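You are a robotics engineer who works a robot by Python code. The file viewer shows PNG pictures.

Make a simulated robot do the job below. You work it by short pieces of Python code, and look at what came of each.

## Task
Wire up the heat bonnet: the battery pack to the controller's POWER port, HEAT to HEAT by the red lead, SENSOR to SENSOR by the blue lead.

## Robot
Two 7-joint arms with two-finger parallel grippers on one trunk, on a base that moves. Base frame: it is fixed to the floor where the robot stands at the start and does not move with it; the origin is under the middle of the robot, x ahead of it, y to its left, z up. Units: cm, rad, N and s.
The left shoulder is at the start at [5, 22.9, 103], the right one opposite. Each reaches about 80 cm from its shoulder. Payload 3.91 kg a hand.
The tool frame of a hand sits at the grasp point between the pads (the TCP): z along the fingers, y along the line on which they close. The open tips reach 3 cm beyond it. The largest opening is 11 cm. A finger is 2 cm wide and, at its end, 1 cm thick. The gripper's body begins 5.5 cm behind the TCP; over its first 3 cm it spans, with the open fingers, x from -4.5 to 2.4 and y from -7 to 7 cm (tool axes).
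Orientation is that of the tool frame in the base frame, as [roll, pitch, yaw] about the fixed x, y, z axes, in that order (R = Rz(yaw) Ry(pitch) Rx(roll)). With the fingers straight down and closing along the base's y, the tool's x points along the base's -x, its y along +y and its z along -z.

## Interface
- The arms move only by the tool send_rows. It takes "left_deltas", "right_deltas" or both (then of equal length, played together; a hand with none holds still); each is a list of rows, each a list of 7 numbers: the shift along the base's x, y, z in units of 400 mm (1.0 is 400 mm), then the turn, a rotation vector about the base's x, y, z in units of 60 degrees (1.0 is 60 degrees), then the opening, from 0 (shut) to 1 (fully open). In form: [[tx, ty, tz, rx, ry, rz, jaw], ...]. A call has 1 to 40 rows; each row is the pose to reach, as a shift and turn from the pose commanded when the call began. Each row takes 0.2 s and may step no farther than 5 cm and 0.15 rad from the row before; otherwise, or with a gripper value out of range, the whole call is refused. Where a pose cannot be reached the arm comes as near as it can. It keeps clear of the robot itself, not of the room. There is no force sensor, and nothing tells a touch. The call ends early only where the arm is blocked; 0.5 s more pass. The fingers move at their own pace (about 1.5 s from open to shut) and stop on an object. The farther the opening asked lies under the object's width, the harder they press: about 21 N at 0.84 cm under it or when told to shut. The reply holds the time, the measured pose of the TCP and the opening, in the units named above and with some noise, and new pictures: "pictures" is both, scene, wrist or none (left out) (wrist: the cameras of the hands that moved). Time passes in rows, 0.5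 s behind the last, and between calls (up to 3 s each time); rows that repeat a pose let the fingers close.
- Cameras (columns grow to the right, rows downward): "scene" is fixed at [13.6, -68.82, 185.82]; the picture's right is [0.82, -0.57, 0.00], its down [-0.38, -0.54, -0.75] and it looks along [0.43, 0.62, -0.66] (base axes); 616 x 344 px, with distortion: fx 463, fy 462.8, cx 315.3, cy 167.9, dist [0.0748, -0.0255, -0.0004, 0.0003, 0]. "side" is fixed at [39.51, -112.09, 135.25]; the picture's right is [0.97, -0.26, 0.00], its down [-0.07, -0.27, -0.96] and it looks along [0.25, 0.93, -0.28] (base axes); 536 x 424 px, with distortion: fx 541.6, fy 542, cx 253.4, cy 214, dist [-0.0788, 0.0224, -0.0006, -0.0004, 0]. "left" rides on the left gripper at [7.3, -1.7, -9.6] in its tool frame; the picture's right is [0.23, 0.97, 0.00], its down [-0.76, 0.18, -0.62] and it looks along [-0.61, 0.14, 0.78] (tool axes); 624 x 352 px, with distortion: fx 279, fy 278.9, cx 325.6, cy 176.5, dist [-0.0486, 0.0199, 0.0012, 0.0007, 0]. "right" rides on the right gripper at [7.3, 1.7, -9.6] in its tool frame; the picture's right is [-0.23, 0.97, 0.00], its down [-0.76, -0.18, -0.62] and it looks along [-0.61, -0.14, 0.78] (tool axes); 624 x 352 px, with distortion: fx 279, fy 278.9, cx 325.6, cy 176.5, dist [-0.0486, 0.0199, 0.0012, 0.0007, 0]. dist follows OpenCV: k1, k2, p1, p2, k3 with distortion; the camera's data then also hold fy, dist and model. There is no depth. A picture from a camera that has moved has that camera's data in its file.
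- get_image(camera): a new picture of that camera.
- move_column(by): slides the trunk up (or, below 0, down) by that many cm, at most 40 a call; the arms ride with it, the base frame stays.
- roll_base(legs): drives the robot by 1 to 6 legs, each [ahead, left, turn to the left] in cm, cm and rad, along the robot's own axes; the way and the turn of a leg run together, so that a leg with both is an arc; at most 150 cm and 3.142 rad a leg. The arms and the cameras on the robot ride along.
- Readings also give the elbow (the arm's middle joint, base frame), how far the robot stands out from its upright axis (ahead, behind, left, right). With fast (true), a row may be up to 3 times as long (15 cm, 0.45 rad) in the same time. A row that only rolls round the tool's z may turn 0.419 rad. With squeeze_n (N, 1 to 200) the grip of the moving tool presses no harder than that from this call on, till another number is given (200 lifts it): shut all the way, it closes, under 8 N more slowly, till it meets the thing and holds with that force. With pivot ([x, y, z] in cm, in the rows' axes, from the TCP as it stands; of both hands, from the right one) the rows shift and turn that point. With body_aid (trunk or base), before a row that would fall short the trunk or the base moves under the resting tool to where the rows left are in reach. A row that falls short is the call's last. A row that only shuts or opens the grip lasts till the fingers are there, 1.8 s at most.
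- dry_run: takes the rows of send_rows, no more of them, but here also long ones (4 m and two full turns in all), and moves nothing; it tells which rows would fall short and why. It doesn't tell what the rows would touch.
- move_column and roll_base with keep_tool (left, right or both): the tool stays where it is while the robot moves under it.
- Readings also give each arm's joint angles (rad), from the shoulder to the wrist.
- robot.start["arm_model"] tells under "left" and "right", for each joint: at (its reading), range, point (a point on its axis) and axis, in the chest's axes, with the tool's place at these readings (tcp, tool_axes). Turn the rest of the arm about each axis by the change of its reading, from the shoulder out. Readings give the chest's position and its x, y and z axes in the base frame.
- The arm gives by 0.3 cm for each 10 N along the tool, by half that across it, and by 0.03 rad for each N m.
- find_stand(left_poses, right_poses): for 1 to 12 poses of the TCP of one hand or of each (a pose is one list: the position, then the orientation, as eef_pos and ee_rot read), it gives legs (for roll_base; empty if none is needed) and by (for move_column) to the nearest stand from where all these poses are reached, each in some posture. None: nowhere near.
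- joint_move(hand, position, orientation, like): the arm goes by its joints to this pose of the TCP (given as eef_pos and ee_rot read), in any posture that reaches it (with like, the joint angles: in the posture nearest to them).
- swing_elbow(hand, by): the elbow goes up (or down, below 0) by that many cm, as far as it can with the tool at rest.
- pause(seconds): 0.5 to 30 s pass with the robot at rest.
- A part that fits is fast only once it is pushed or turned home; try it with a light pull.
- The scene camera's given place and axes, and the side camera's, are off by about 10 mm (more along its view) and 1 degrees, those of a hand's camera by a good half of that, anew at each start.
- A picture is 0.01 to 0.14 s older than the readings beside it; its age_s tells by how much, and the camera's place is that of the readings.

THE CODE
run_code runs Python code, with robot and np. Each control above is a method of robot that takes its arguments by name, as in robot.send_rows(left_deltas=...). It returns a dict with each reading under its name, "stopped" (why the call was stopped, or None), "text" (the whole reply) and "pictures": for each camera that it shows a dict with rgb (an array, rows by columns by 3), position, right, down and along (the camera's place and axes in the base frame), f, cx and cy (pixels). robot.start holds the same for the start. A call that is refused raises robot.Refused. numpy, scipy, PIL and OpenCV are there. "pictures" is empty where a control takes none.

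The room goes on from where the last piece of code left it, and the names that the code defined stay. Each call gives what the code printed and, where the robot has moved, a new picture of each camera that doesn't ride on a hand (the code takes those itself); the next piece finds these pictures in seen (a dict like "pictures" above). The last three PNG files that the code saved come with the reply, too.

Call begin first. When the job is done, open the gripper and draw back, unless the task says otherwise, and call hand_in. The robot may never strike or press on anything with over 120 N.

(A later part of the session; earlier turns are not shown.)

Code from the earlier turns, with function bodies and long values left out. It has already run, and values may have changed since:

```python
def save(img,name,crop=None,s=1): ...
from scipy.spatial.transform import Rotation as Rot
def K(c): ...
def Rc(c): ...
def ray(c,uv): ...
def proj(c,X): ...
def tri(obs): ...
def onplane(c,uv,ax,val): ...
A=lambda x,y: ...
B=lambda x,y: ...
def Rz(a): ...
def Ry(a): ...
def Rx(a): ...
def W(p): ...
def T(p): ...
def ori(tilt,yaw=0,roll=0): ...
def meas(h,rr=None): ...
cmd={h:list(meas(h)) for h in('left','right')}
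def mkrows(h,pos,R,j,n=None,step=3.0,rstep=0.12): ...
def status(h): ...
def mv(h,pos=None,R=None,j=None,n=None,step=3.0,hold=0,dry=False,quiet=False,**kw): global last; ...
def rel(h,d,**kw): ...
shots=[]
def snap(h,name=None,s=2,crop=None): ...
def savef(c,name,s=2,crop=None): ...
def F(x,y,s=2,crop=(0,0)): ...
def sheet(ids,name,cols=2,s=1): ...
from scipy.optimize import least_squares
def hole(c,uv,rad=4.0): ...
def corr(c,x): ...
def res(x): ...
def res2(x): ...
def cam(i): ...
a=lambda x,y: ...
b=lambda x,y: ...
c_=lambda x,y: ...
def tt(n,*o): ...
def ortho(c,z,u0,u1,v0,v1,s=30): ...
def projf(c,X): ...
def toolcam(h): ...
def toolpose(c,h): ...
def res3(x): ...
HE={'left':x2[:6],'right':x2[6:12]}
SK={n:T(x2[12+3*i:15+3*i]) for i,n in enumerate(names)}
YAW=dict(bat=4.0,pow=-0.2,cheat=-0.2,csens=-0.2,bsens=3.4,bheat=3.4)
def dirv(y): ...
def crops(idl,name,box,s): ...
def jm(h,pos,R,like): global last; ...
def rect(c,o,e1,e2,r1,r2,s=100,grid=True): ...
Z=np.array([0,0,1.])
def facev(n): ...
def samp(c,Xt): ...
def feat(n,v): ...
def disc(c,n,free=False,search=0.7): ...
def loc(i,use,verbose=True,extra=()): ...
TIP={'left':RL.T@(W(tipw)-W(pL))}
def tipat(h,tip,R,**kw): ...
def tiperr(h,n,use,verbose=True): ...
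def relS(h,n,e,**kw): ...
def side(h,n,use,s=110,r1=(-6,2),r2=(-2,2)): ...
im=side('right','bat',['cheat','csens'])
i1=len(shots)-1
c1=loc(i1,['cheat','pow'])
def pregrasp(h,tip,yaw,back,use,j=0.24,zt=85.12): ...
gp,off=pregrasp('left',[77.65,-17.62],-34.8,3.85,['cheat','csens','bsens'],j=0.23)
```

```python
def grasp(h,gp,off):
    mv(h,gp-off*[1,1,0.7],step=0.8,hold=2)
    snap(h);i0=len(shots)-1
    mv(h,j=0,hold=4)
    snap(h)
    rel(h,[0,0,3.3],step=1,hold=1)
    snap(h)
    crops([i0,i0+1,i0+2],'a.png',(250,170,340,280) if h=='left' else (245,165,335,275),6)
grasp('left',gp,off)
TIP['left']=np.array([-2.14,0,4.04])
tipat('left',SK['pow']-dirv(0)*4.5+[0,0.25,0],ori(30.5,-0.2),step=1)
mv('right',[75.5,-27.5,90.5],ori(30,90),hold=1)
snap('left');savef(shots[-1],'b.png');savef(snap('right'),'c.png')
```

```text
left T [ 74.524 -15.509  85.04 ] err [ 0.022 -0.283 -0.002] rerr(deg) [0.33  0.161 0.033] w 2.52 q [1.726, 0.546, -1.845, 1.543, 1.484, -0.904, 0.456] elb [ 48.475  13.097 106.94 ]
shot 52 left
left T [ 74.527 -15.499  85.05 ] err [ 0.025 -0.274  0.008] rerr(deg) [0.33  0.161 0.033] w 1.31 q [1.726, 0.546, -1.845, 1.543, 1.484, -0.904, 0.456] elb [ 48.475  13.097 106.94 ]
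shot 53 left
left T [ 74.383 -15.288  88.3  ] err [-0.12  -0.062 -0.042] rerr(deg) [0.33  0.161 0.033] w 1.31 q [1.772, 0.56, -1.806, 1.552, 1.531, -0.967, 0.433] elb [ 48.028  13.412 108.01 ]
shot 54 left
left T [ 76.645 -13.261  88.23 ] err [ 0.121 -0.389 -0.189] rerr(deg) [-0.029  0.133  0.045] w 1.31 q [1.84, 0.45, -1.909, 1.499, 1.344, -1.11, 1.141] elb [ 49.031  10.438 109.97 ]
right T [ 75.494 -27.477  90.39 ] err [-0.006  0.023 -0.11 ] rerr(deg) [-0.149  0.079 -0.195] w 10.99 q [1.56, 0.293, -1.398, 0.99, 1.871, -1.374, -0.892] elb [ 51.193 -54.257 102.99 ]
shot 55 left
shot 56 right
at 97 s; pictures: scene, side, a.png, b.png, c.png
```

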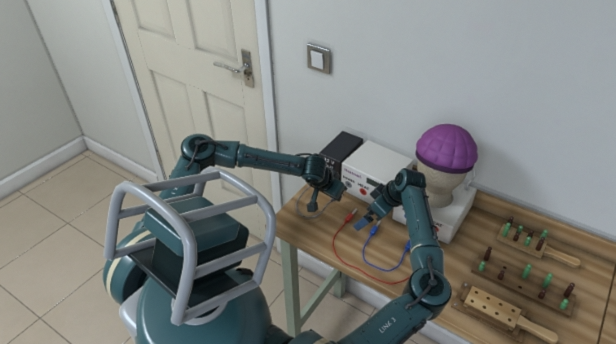

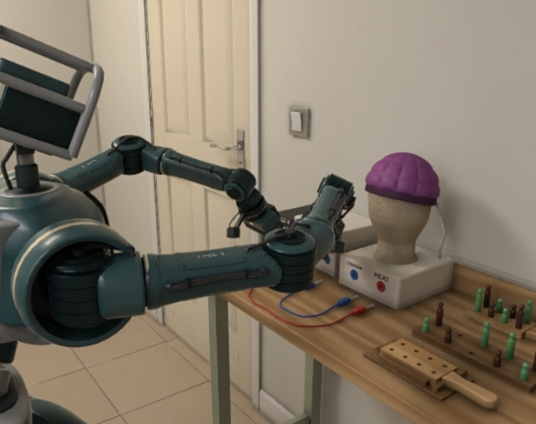

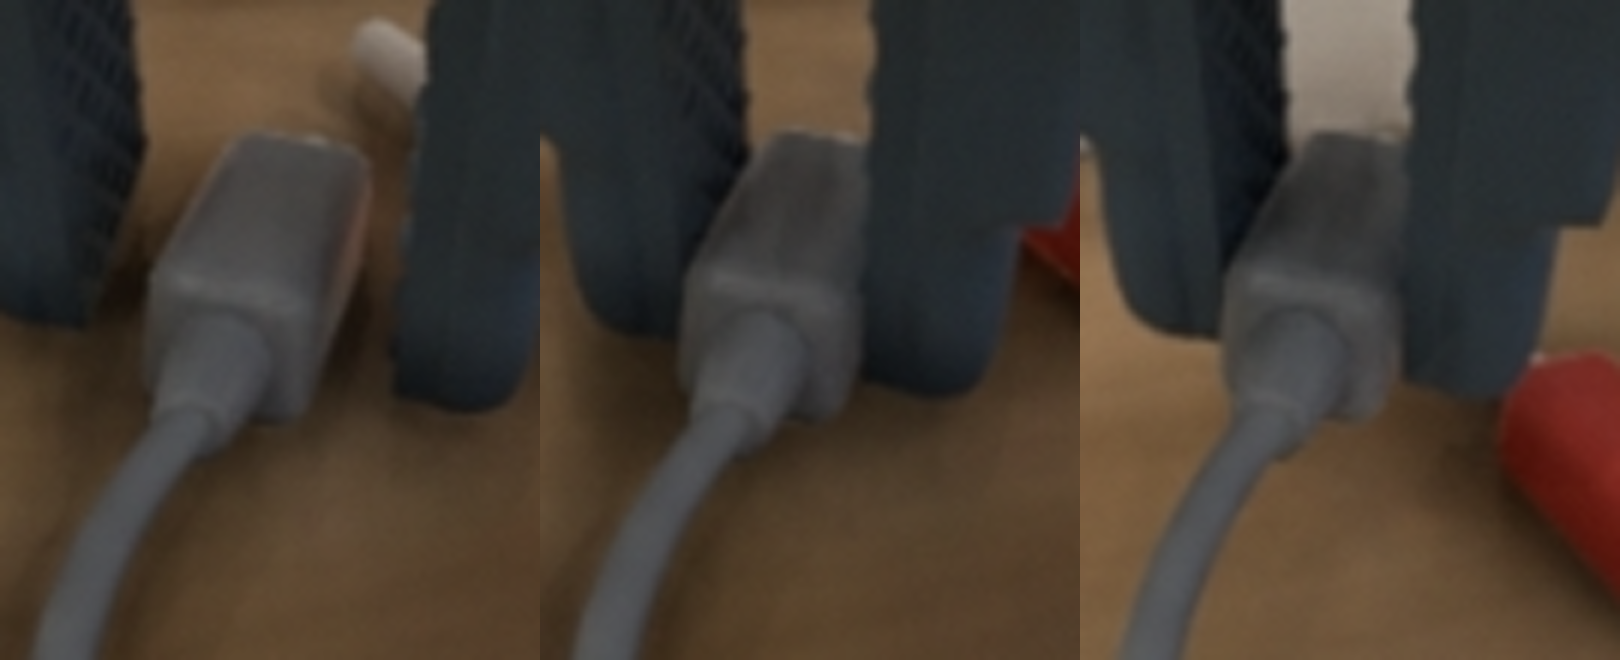

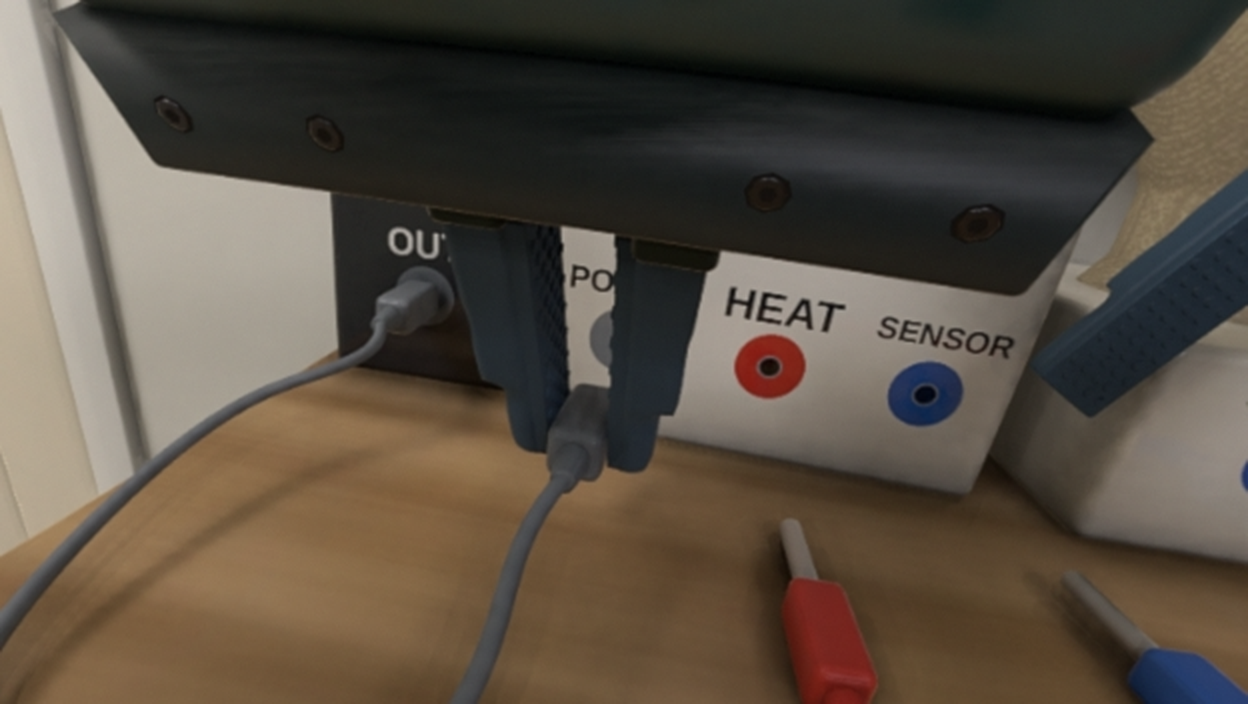

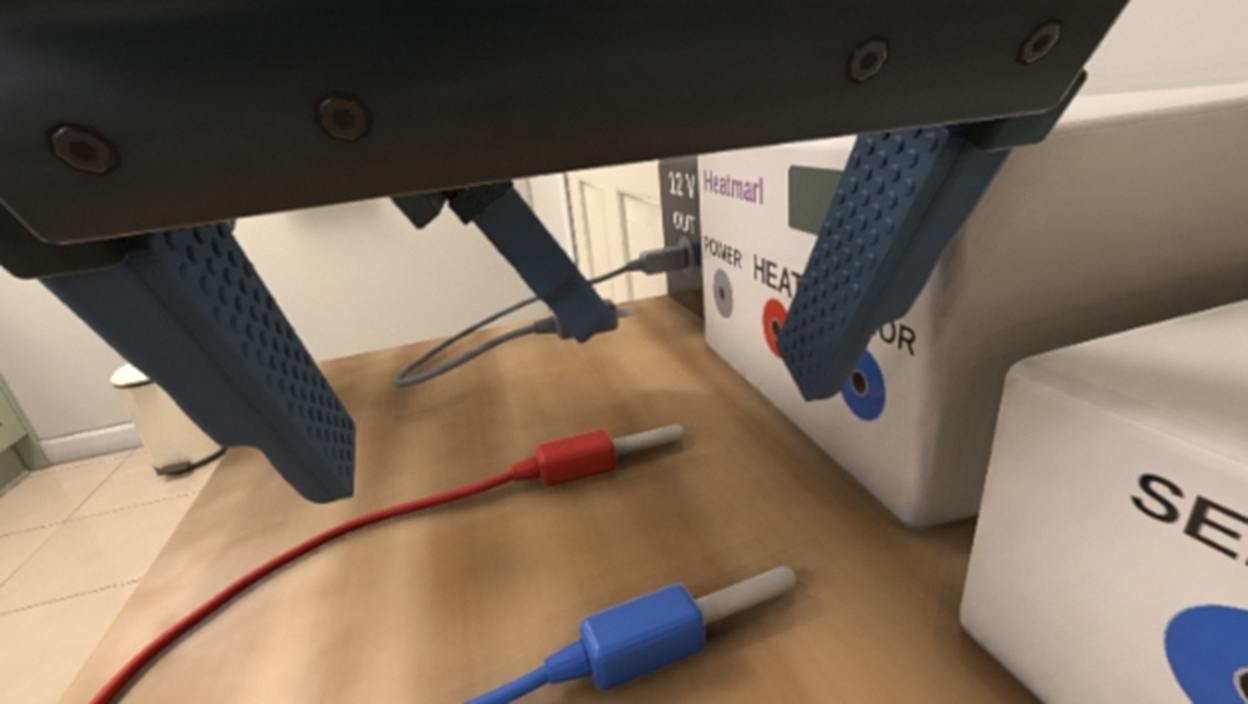

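```python
e=tiperr('left','pow',['cheat','csens'])
relS('left','pow',[-1.0-e[0],-e[1],-e[2]],step=0.7,hold=2)
e=tiperr('left','pow',['cheat','csens']);ia=len(shots)-1
im0=side('right','pow',['pow','csens','cheat'],s=140);save(im0,'a.png')
crops([30,ia],'b.png',(250,150,340,260),7)
```

```text
shot 57 left
loc 57 [('cheat', 63, 0.003), ('csens', 50, 0.002)] corr [ 0.007  0.033 -0.072 -0.    -0.001 -0.   ] res [ 0.12  0.01 -0.11  0.  ] 
  tcp [ 76.63  -13.224  88.344] -cmd [ 0.106 -0.352 -0.076] rot [-0.032  0.149 -0.198]
tip rel socket (in,left,up) [-4.4   -0.132 -0.086]
left T [ 79.92 -13.05  88.51] err [-0.004 -0.298  0.005] rerr(deg) [-0.02   0.076 -0.122] w 1.31 q [1.798, 0.391, -1.881, 1.321, 1.382, -1.096, 1.016] elb [ 50.044   8.486 109.1  ]
shot 58 left
loc 58 [('cheat', 72, 0.003), ('csens', 60, 0.003)] corr [-0.037 -0.012  0.048  0.     0.    -0.   ] res [-0.08 -0.03  0.06  0.03] 
  tcp [ 79.909 -13.019  88.516] -cmd [-0.015 -0.267  0.011] rot [-0.035  0.138 -0.149]
tip rel socket (in,left,up) [-1.121  0.087  0.087]
shot 59 right
at 98 s; pictures: scene, side, a.png, b.png
```

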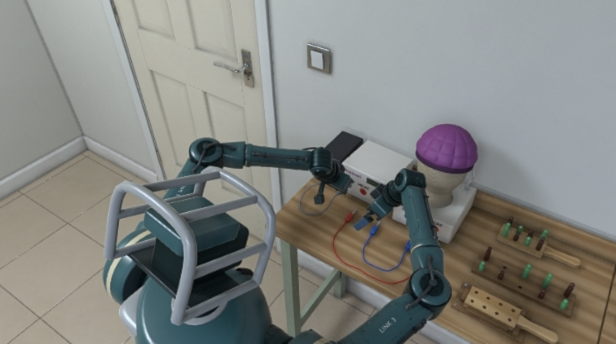

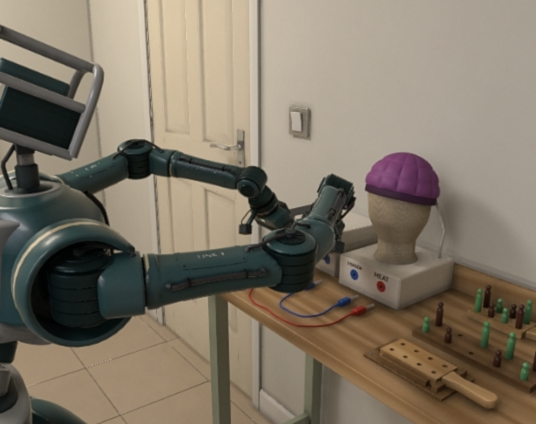

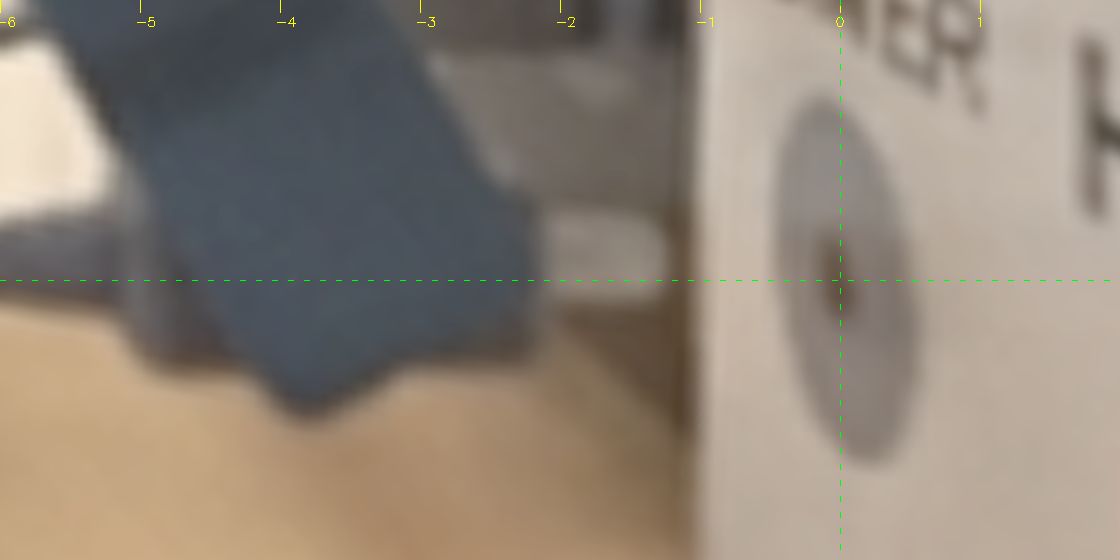

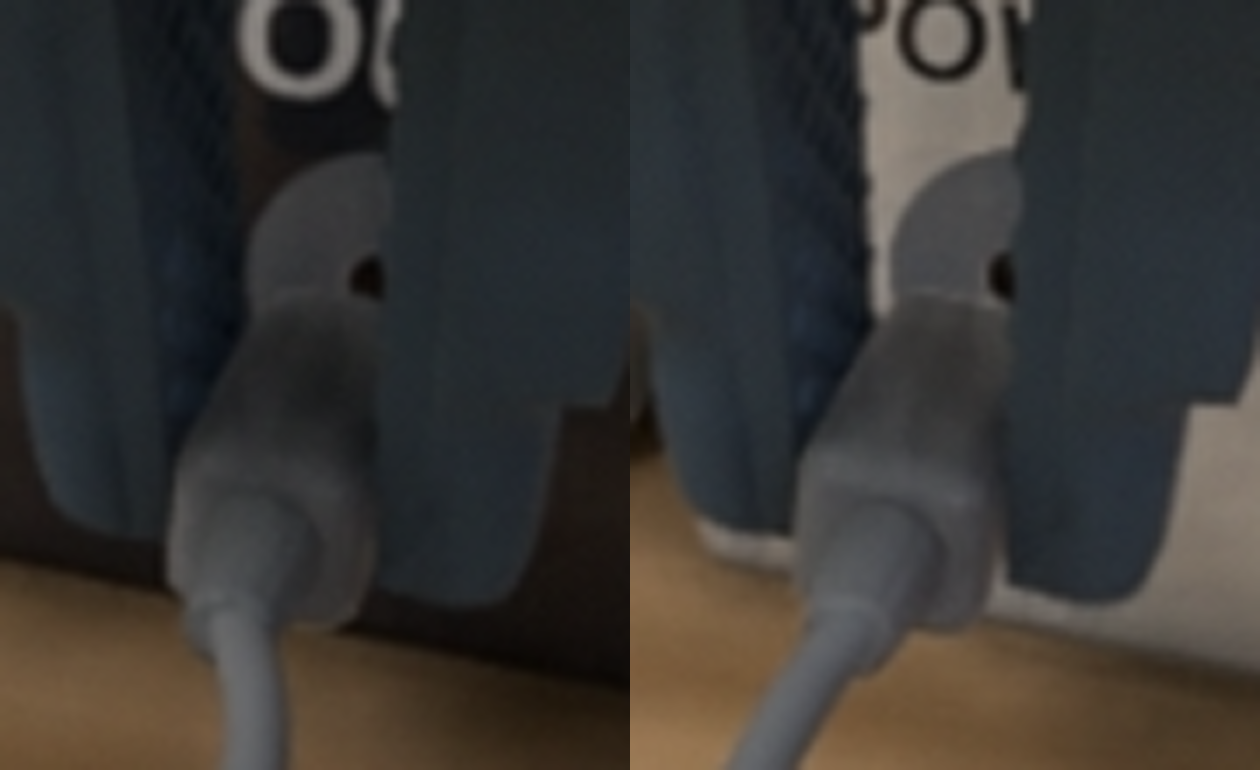

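```python
def fixtip(h,n,d): TIP[h]=TIP[h]+cmd[h][1].T@W(d[0]*dirv(YAW[n])-d[1]*facev(n)+d[2]*Z);print(TIP[h])
fixtip('left','pow',[-0.09,0,0.07])
relS('left','pow',[0.6,-0.087,-0.157],step=0.3,hold=2)
e=tiperr('left','pow',['cheat','csens'])
im0=side('right','pow',['pow','csens','cheat'],s=120)
relS('left','pow',[-0.15-e[0],-e[1]*.7,-e[2]*.7],step=0.2,hold=2)
e=tiperr('left','pow',['cheat','csens']);ia=len(shots)-1
im1=side('right','pow',['pow','csens','cheat'],s=120)
save(np.vstack([im0,im1]),'a.png')
crops([33,ia],'b.png',(250,150,340,260),7)
```

```text
[-2.098 -0.     3.934]
left T [ 80.502 -13.197  88.26 ] err [-0.021 -0.356 -0.088] rerr(deg) [-0.02   0.133 -0.122] w 1.31 q [1.787, 0.375, -1.878, 1.285, 1.388, -1.091, 0.995] elb [ 49.938   7.933 108.81 ]
shot 60 left
loc 60 [('cheat', 72, 0.003), ('csens', 64, 0.004)] corr [-0.02  -0.001  0.032 -0.     0.     0.   ] res [-0.05  0.01  0.04 -0.01] 
  tcp [ 80.516 -13.13   88.342] -cmd [-0.007 -0.289 -0.007] rot [-0.048  0.129 -0.034]
tip rel socket (in,left,up) [-0.602 -0.014 -0.016]
shot 61 right
left T [ 80.937 -13.006  88.18 ] err [-0.038 -0.173 -0.18 ] rerr(deg) [-0.02   0.076 -0.122] w 1.31 q [1.78, 0.368, -1.873, 1.258, 1.391, -1.089, 0.977] elb [ 49.789   7.822 108.99 ]
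shot 62 left
loc 62 [('cheat', 72, 0.003), ('csens', 63, 0.003)] corr [-0.077 -0.002 -0.022  0.    -0.001 -0.001] res [-0.02 -0.03 -0.    0.03] 
  tcp [ 80.993 -13.07   88.305] -cmd [ 0.018 -0.236 -0.055] rot [-0.055  0.138 -0.144]
tip rel socket (in,left,up) [-0.126  0.041 -0.054]
shot 63 right
at 100 s; pictures: scene, side, a.png, b.png
```

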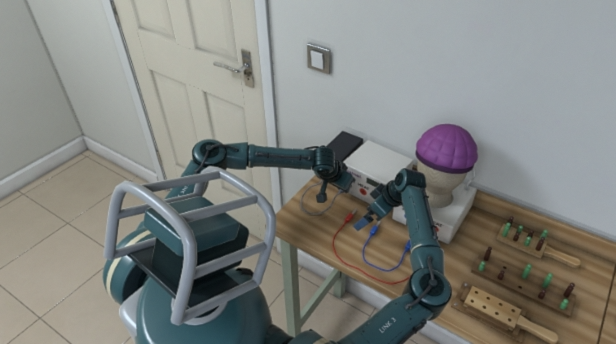

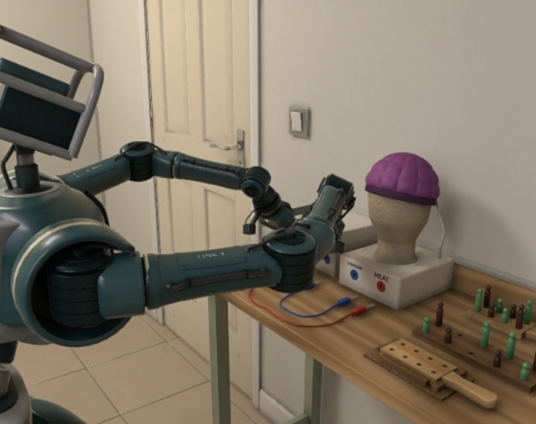

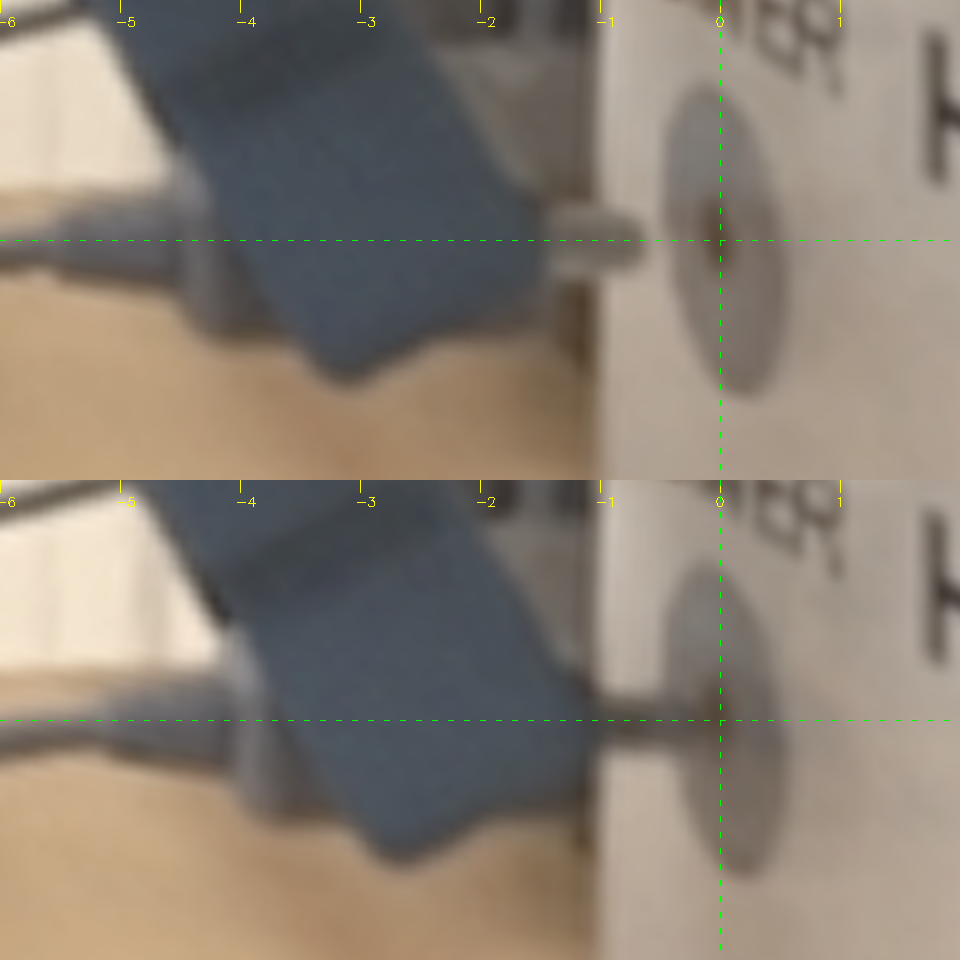

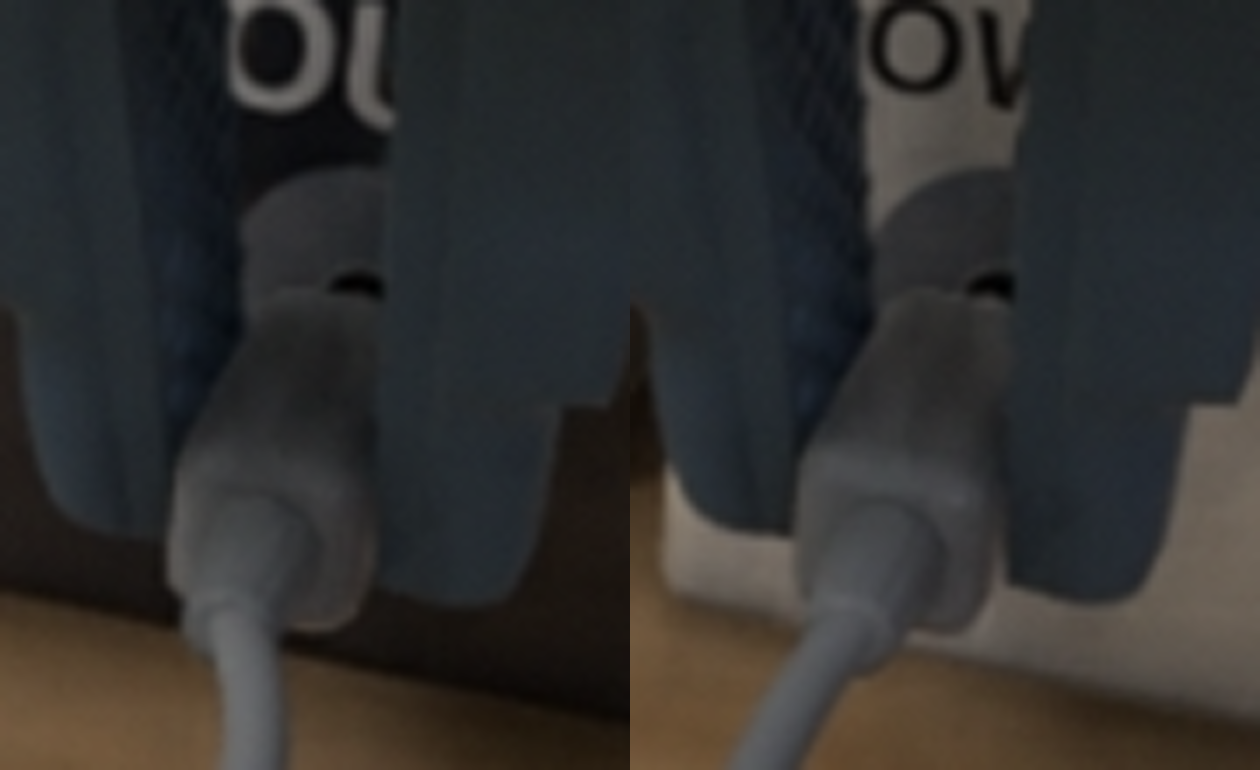

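```python
def push(h,n,use,steps,maxlag=0.75):
    for d in steps:
        if np.isscalar(d): d=[d,0,0]
        relS(h,n,d,step=0.15,hold=2,quiet=True)
        e=tiperr(h,n,use,False);c=shots[-1]['fit'];p,R=toolpose(c,h)
        lag=-T(p-cmd[h][0])@dirv(YAW[n]);print('   lag',round(lag,2),'rot',np.degrees(T(Rot.from_matrix(R@cmd[h][1].T).as_rotvec())))
        if lag>maxlag: break
    return e
e=push('left','pow',['cheat','csens'],[[0.5,-0.05,0.03],0.45,0.35,0.25,0.2],0.6)
im1=side('right','pow',['csens','cheat'],s=120);save(im1,'a.png')
crops([ia,len(shots)-2],'b.png',(250,150,340,260),7)
```

```text
shot 64 left
tip rel socket (in,left,up) [ 0.307 -0.012 -0.004]
   lag 0.04 rot [-0.146  0.273 -0.268]
shot 65 left
tip rel socket (in,left,up) [ 0.535 -0.026 -0.009]
   lag 0.25 rot [-0.023  0.651 -0.245]
shot 66 left
tip rel socket (in,left,up) [ 0.787 -0.009  0.018]
   lag 0.34 rot [-0.073  0.738 -0.318]
shot 67 left
tip rel socket (in,left,up) [ 0.999 -0.018 -0.001]
   lag 0.38 rot [-0.088  0.807 -0.201]
shot 68 left
tip rel socket (in,left,up) [ 1.107 -0.033 -0.039]
   lag 0.46 rot [ 0.096  1.149 -0.097]
shot 69 right
at 106 s; pictures: scene, side, a.png, b.png
```

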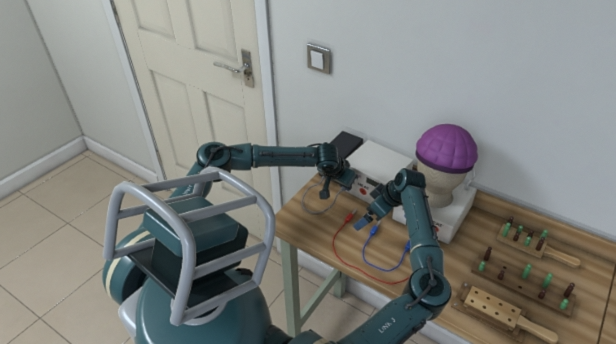

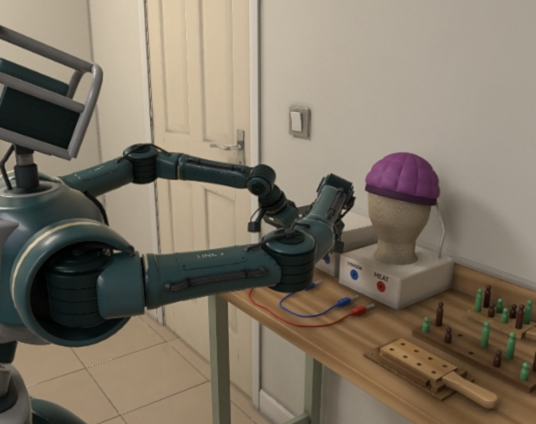

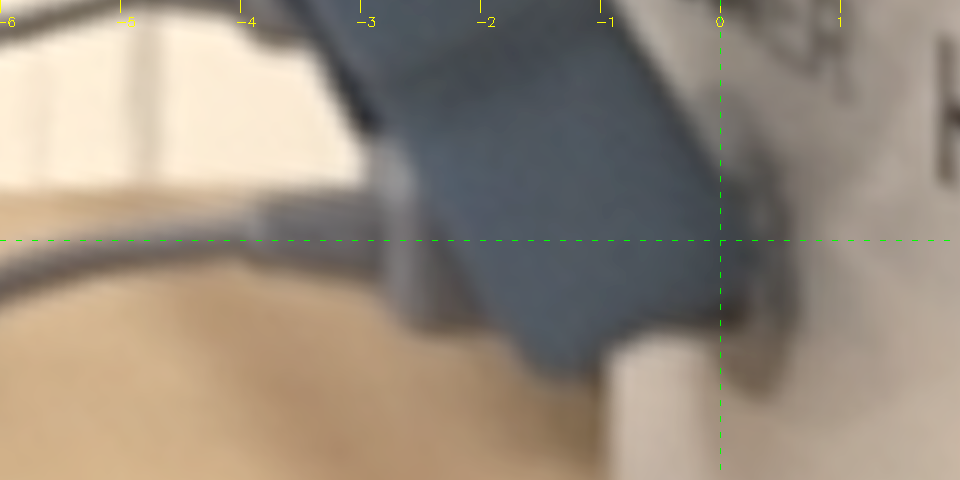

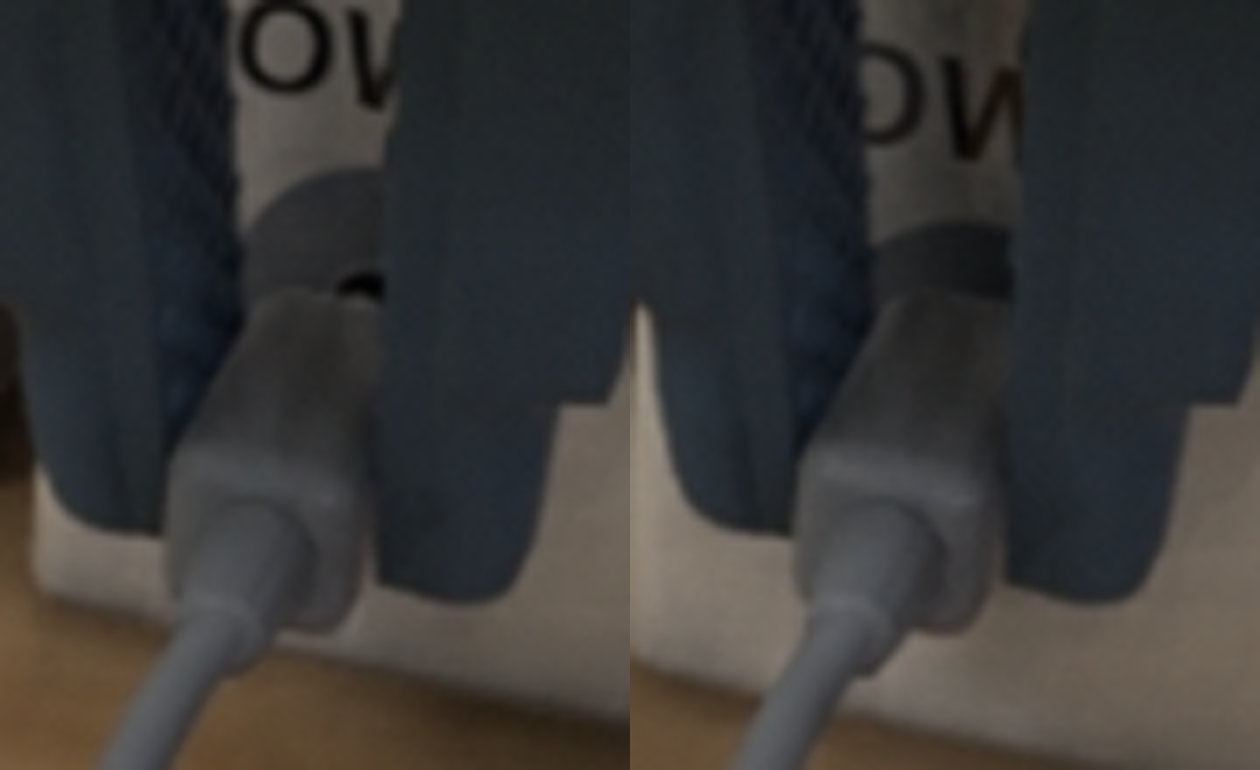

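```python
e=push('left','pow',['cheat','csens'],[0.2,-0.5,-0.15,-0.15],1.0)
def finish(h,n,d=0.65):
    relS(h,n,[d,0,0],step=0.2,hold=2,quiet=True)
    relS(h,n,[-0.42,0,0],step=0.2,hold=1,quiet=True)
    mv(h,j=0.27,hold=3,quiet=True)
    relS(h,n,[-1.5,0,3],step=1,quiet=True)
    relS(h,n,[-6,0,3],step=2)
finish('left','pow')
im=side('right','pow',['cheat','csens'],s=140);save(im,'a.png');savef(shots[-1],'b.png')
savef(snap('left'),'c.png');c=loc(len(shots)-1,['bat','cheat','csens'])
```

```text
shot 70 left
tip rel socket (in,left,up) [ 1.136 -0.038 -0.05 ]
   lag 0.63 rot [ 0.036  1.139 -0.152]
shot 71 left
tip rel socket (in,left,up) [ 1.117 -0.033 -0.039]
   lag 0.17 rot [-0.029  0.55  -0.066]
shot 72 left
tip rel socket (in,left,up) [ 1.112 -0.031 -0.031]
   lag 0.03 rot [-0.069  0.498 -0.018]
shot 73 left
tip rel socket (in,left,up) [ 1.143 -0.044 -0.047]
   lag -0.14 rot [-0.153  0.097 -0.117]
left T [ 75.014 -12.95   94.28 ] err [ 0.159 -0.088 -0.11 ] rerr(deg) [ 0.079  0.018 -0.006] w 2.99 q [1.927, 0.485, -1.854, 1.555, 1.41, -1.208, 1.119] elb [ 47.901  11.118 113.07 ]
shot 74 right
shot 75 left
loc 75 [('bat', 31, 0.005), ('cheat', 72, 0.003), ('csens', 46, 0.004)] corr [-0.048 -0.05  -0.19   0.001  0.    -0.   ] res [ 0.16  0.08 -0.26 -0.36  0.07  0.18] 
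  tcp [ 74.806 -13.124  94.483] -cmd [-0.05  -0.262  0.093] rot [ 0.108  0.129 -0.038]
at 116 s; pictures: scene, side, a.png, b.png, c.png
```

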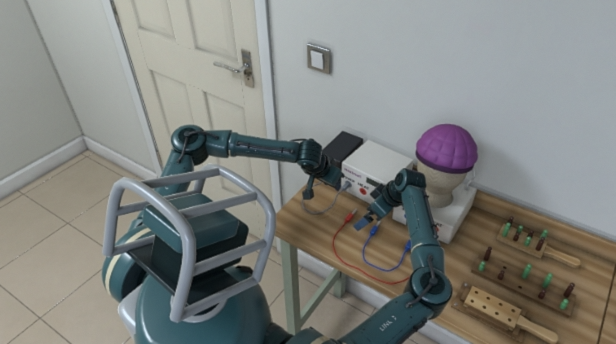

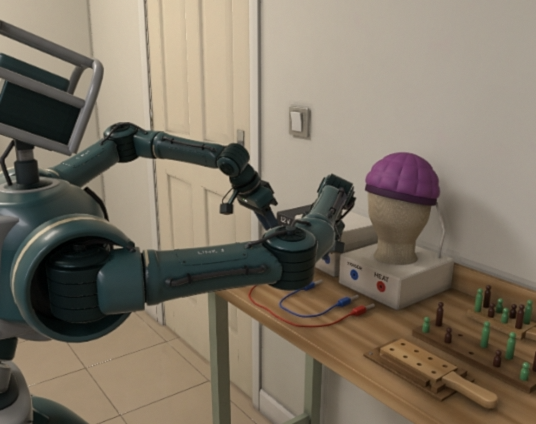

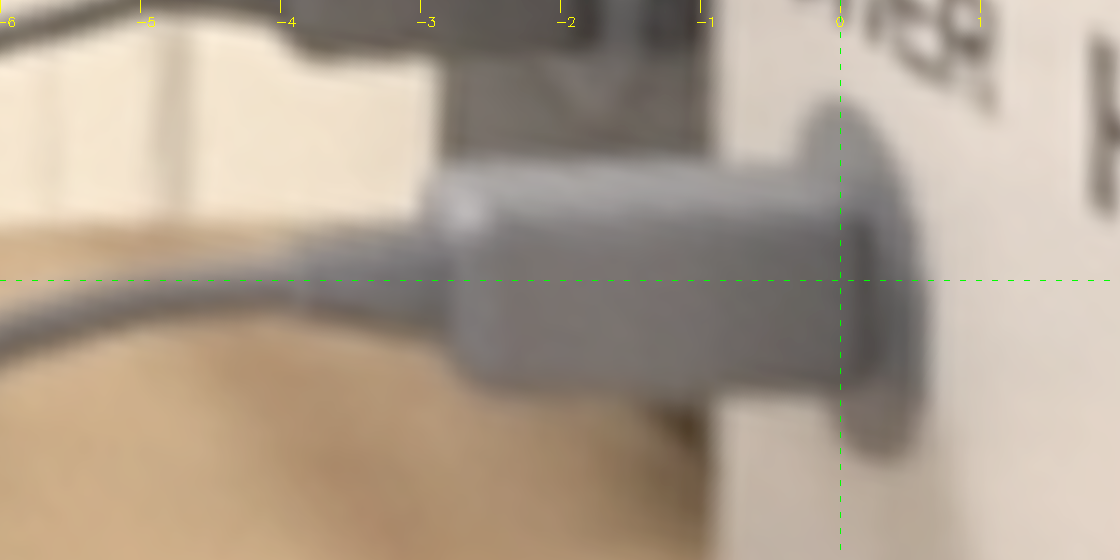

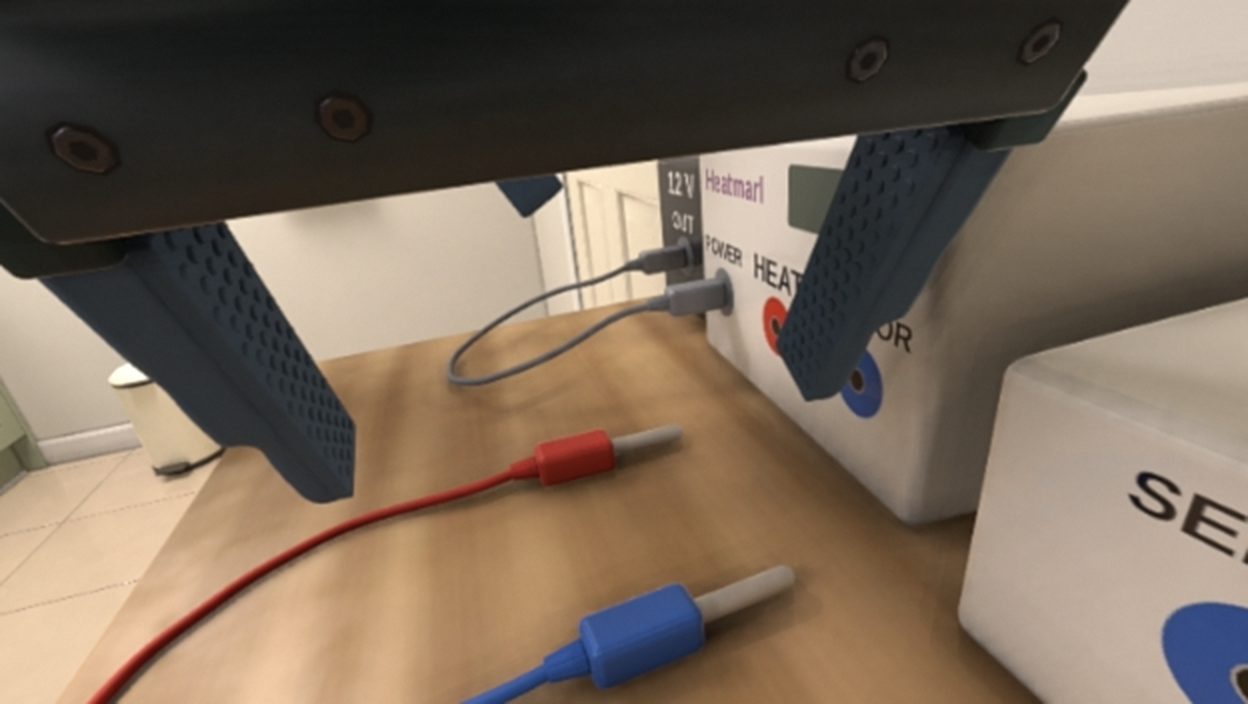

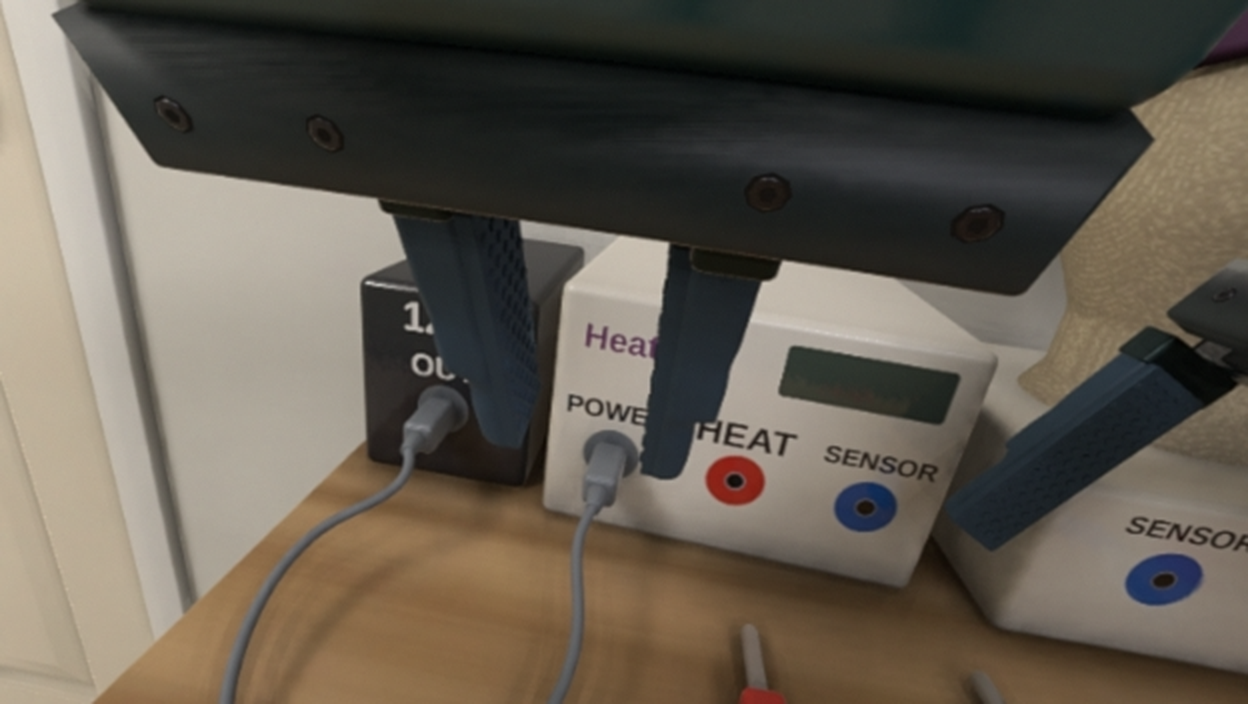

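```python
mv('right',[70,-42,95],ori(28,35),hold=2,quiet=True);snap('right');ja=len(shots)-1
mv('left',[70,-22,95],ori(25,-5),j=0.9,hold=3,quiet=True);snap('left');jb=len(shots)-1
mv('left',[73,-20,92],ori(12,-5),hold=2,quiet=True);snap('left');jc=len(shots)-1
sheet([ja,jb,jc],'a.png')
GR={'ctl':['pow','cheat','csens'],'bon':['bsens','bheat'],'bat':['bat']}
def refit(views,groups,apply=True):
    O=[]
    for i,use in views.items():
        c=corr(shots[i],HE[shots[i]['h']])
        for n in use:
            try: uv,ab,r_,ng,e=disc(c,n)
            except Exception: continue
            if ng>=25 and e<0.015:O.append((i,n,uv))
    idl=list(views)
    def pts(x):
        S=dict(SK)
        for k,g in enumerate(groups):
            m=np.mean([SK[n] for n in GR[g]],0)
            for n in GR[g]: S[n]=m+Rz(x[3*k+2])@(SK[n]-m)+[x[3*k],x[3*k+1],0]
        return S
    G=3*len(groups)
    def f(x):
        S=pts(x);e=x[G:].reshape(-1,6);cs={i:corr(corr(shots[i],HE[shots[i]['h']]),e[k]) for k,i in enumerate(idl)}
        return np.r_[np.concatenate([(proj(cs[i],W(S[n]))-uv)/.15 for i,n,uv in O]),(e[:,:3]/.07).ravel(),(e[:,3:]/.002).ravel(),x[:G]/np.tile([1,1,.1],len(groups))]
    s=least_squares(f,np.zeros(G+6*len(idl)),loss='soft_l1',f_scale=2)
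    print([(i,n) for i,n,_ in O]);print('shift',s.x[:G].reshape(-1,3)*[1,1,57.3],'sd',np.sqrt(np.diag(np.linalg.inv(s.jac.T@s.jac)))[:G].reshape(-1,3)*[1,1,57.3],'rms',f(s.x)[:2*len(O)].std()*.15)
    if apply:
        SK.update(pts(s.x))
        for k,g in enumerate(groups):
            for n in GR[g]: YAW[n]+=np.degrees(s.x[3*k+2])
        print(SK,YAW)
refit({75:['bat','pow','cheat','csens','bsens'],74:['pow','cheat','csens'],ja:['cheat','csens','bsens','bheat'],jb:['pow','cheat','csens','bsens','bheat'],jc:['pow','cheat','csens','bsens','bheat']},['ctl'])
```

```text
shot 76 right
shot 77 left
shot 78 left
[(75, 'bat'), (75, 'pow'), (75, 'cheat'), (75, 'csens'), (75, 'bsens'), (74, 'cheat'), (74, 'csens'), (76, 'cheat'), (76, 'csens'), (76, 'bsens'), (76, 'bheat'), (77, 'pow'), (77, 'cheat'), (77, 'csens'), (77, 'bheat'), (78, 'pow'), (78, 'cheat'), (78, 'csens'), (78, 'bheat')]
shift [[ 0.076  0.126 -0.706]] sd [[0.018 0.014 0.11 ]] rms 0.07586514695131588
{'bat': array([86.112, -4.579, 86.014]), 'pow': array([ 85.062, -13.011,  86.025]), 'cheat': array([ 84.966, -18.503,  86.023]), 'csens': array([ 84.892, -24.006,  86.015]), 'bsens': array([ 83.88 , -34.936,  86.032]), 'bheat': array([ 84.36 , -42.922,  86.033])} {'bat': 4.0, 'pow': np.float64(-0.9063469100916524), 'cheat': np.float64(-0.9063469100916524), 'csens': np.float64(-0.9063469100916524), 'bsens': 3.4, 'bheat': 3.4}
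at 120 s; pictures: scene, side, a.png
```

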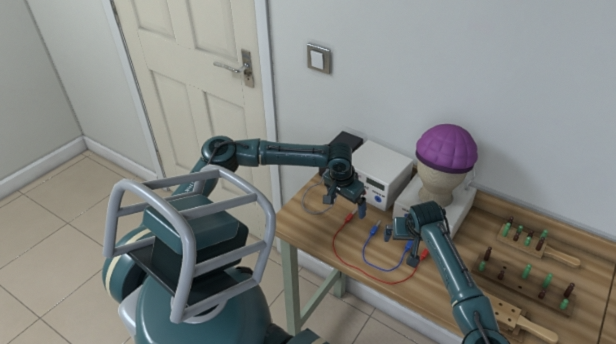

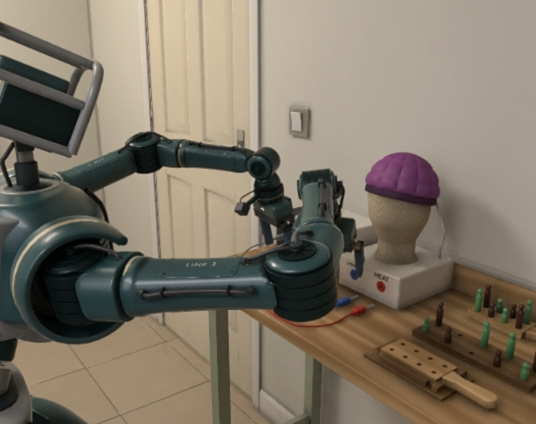

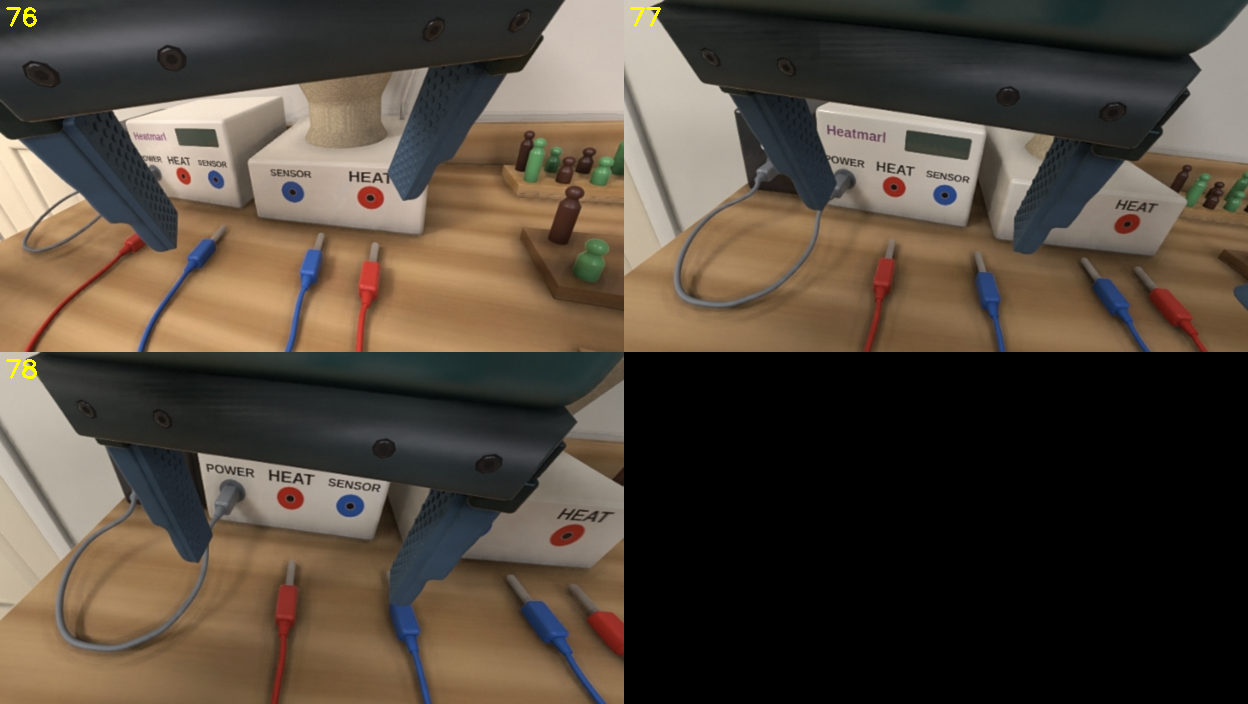

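```python
c1=loc(jc,['cheat','csens','bheat'])
save(rect(c1,[80.38,-19.52,82.72],dirv(3.4),-facev('bat')*0+np.array([-np.sin(np.radians(3.4)),np.cos(np.radians(3.4)),0]),(-8,1),(-2,2),110),'b.png')
gp,off=pregrasp('left',[80.38,-19.52],3.4,5.9,['cheat','csens','bsens'],j=0.26)
print(gp,off)
```

```text
loc 78 [('cheat', 72, 0.003), ('csens', 72, 0.003), ('bheat', 72, 0.002)] corr [-0.002 -0.021 -0.027  0.001 -0.    -0.001] res [ 0.08  0.01 -0.08 -0.05 -0.    0.03] 
  tcp [ 72.992 -20.258  92.182] -cmd [-0.008 -0.258  0.182] rot [-0.059  0.058  0.004]
shot 79 left
loc 79 [('cheat', 72, 0.004), ('csens', 37, 0.002), ('bsens', 72, 0.003)] corr [-0.022 -0.1    0.026  0.002  0.001  0.   ] res [ 0.11  0.01 -0.19 -0.07  0.05  0.02] 
  tcp [ 74.662 -19.907  86.992] -cmd [ 0.171 -0.037  0.072] rot [-0.12   0.024  0.011]
[ 74.49 -19.87  85.12] [ 0.171 -0.037  0.072]
at 123 s; pictures: scene, side, b.png, a.png
```

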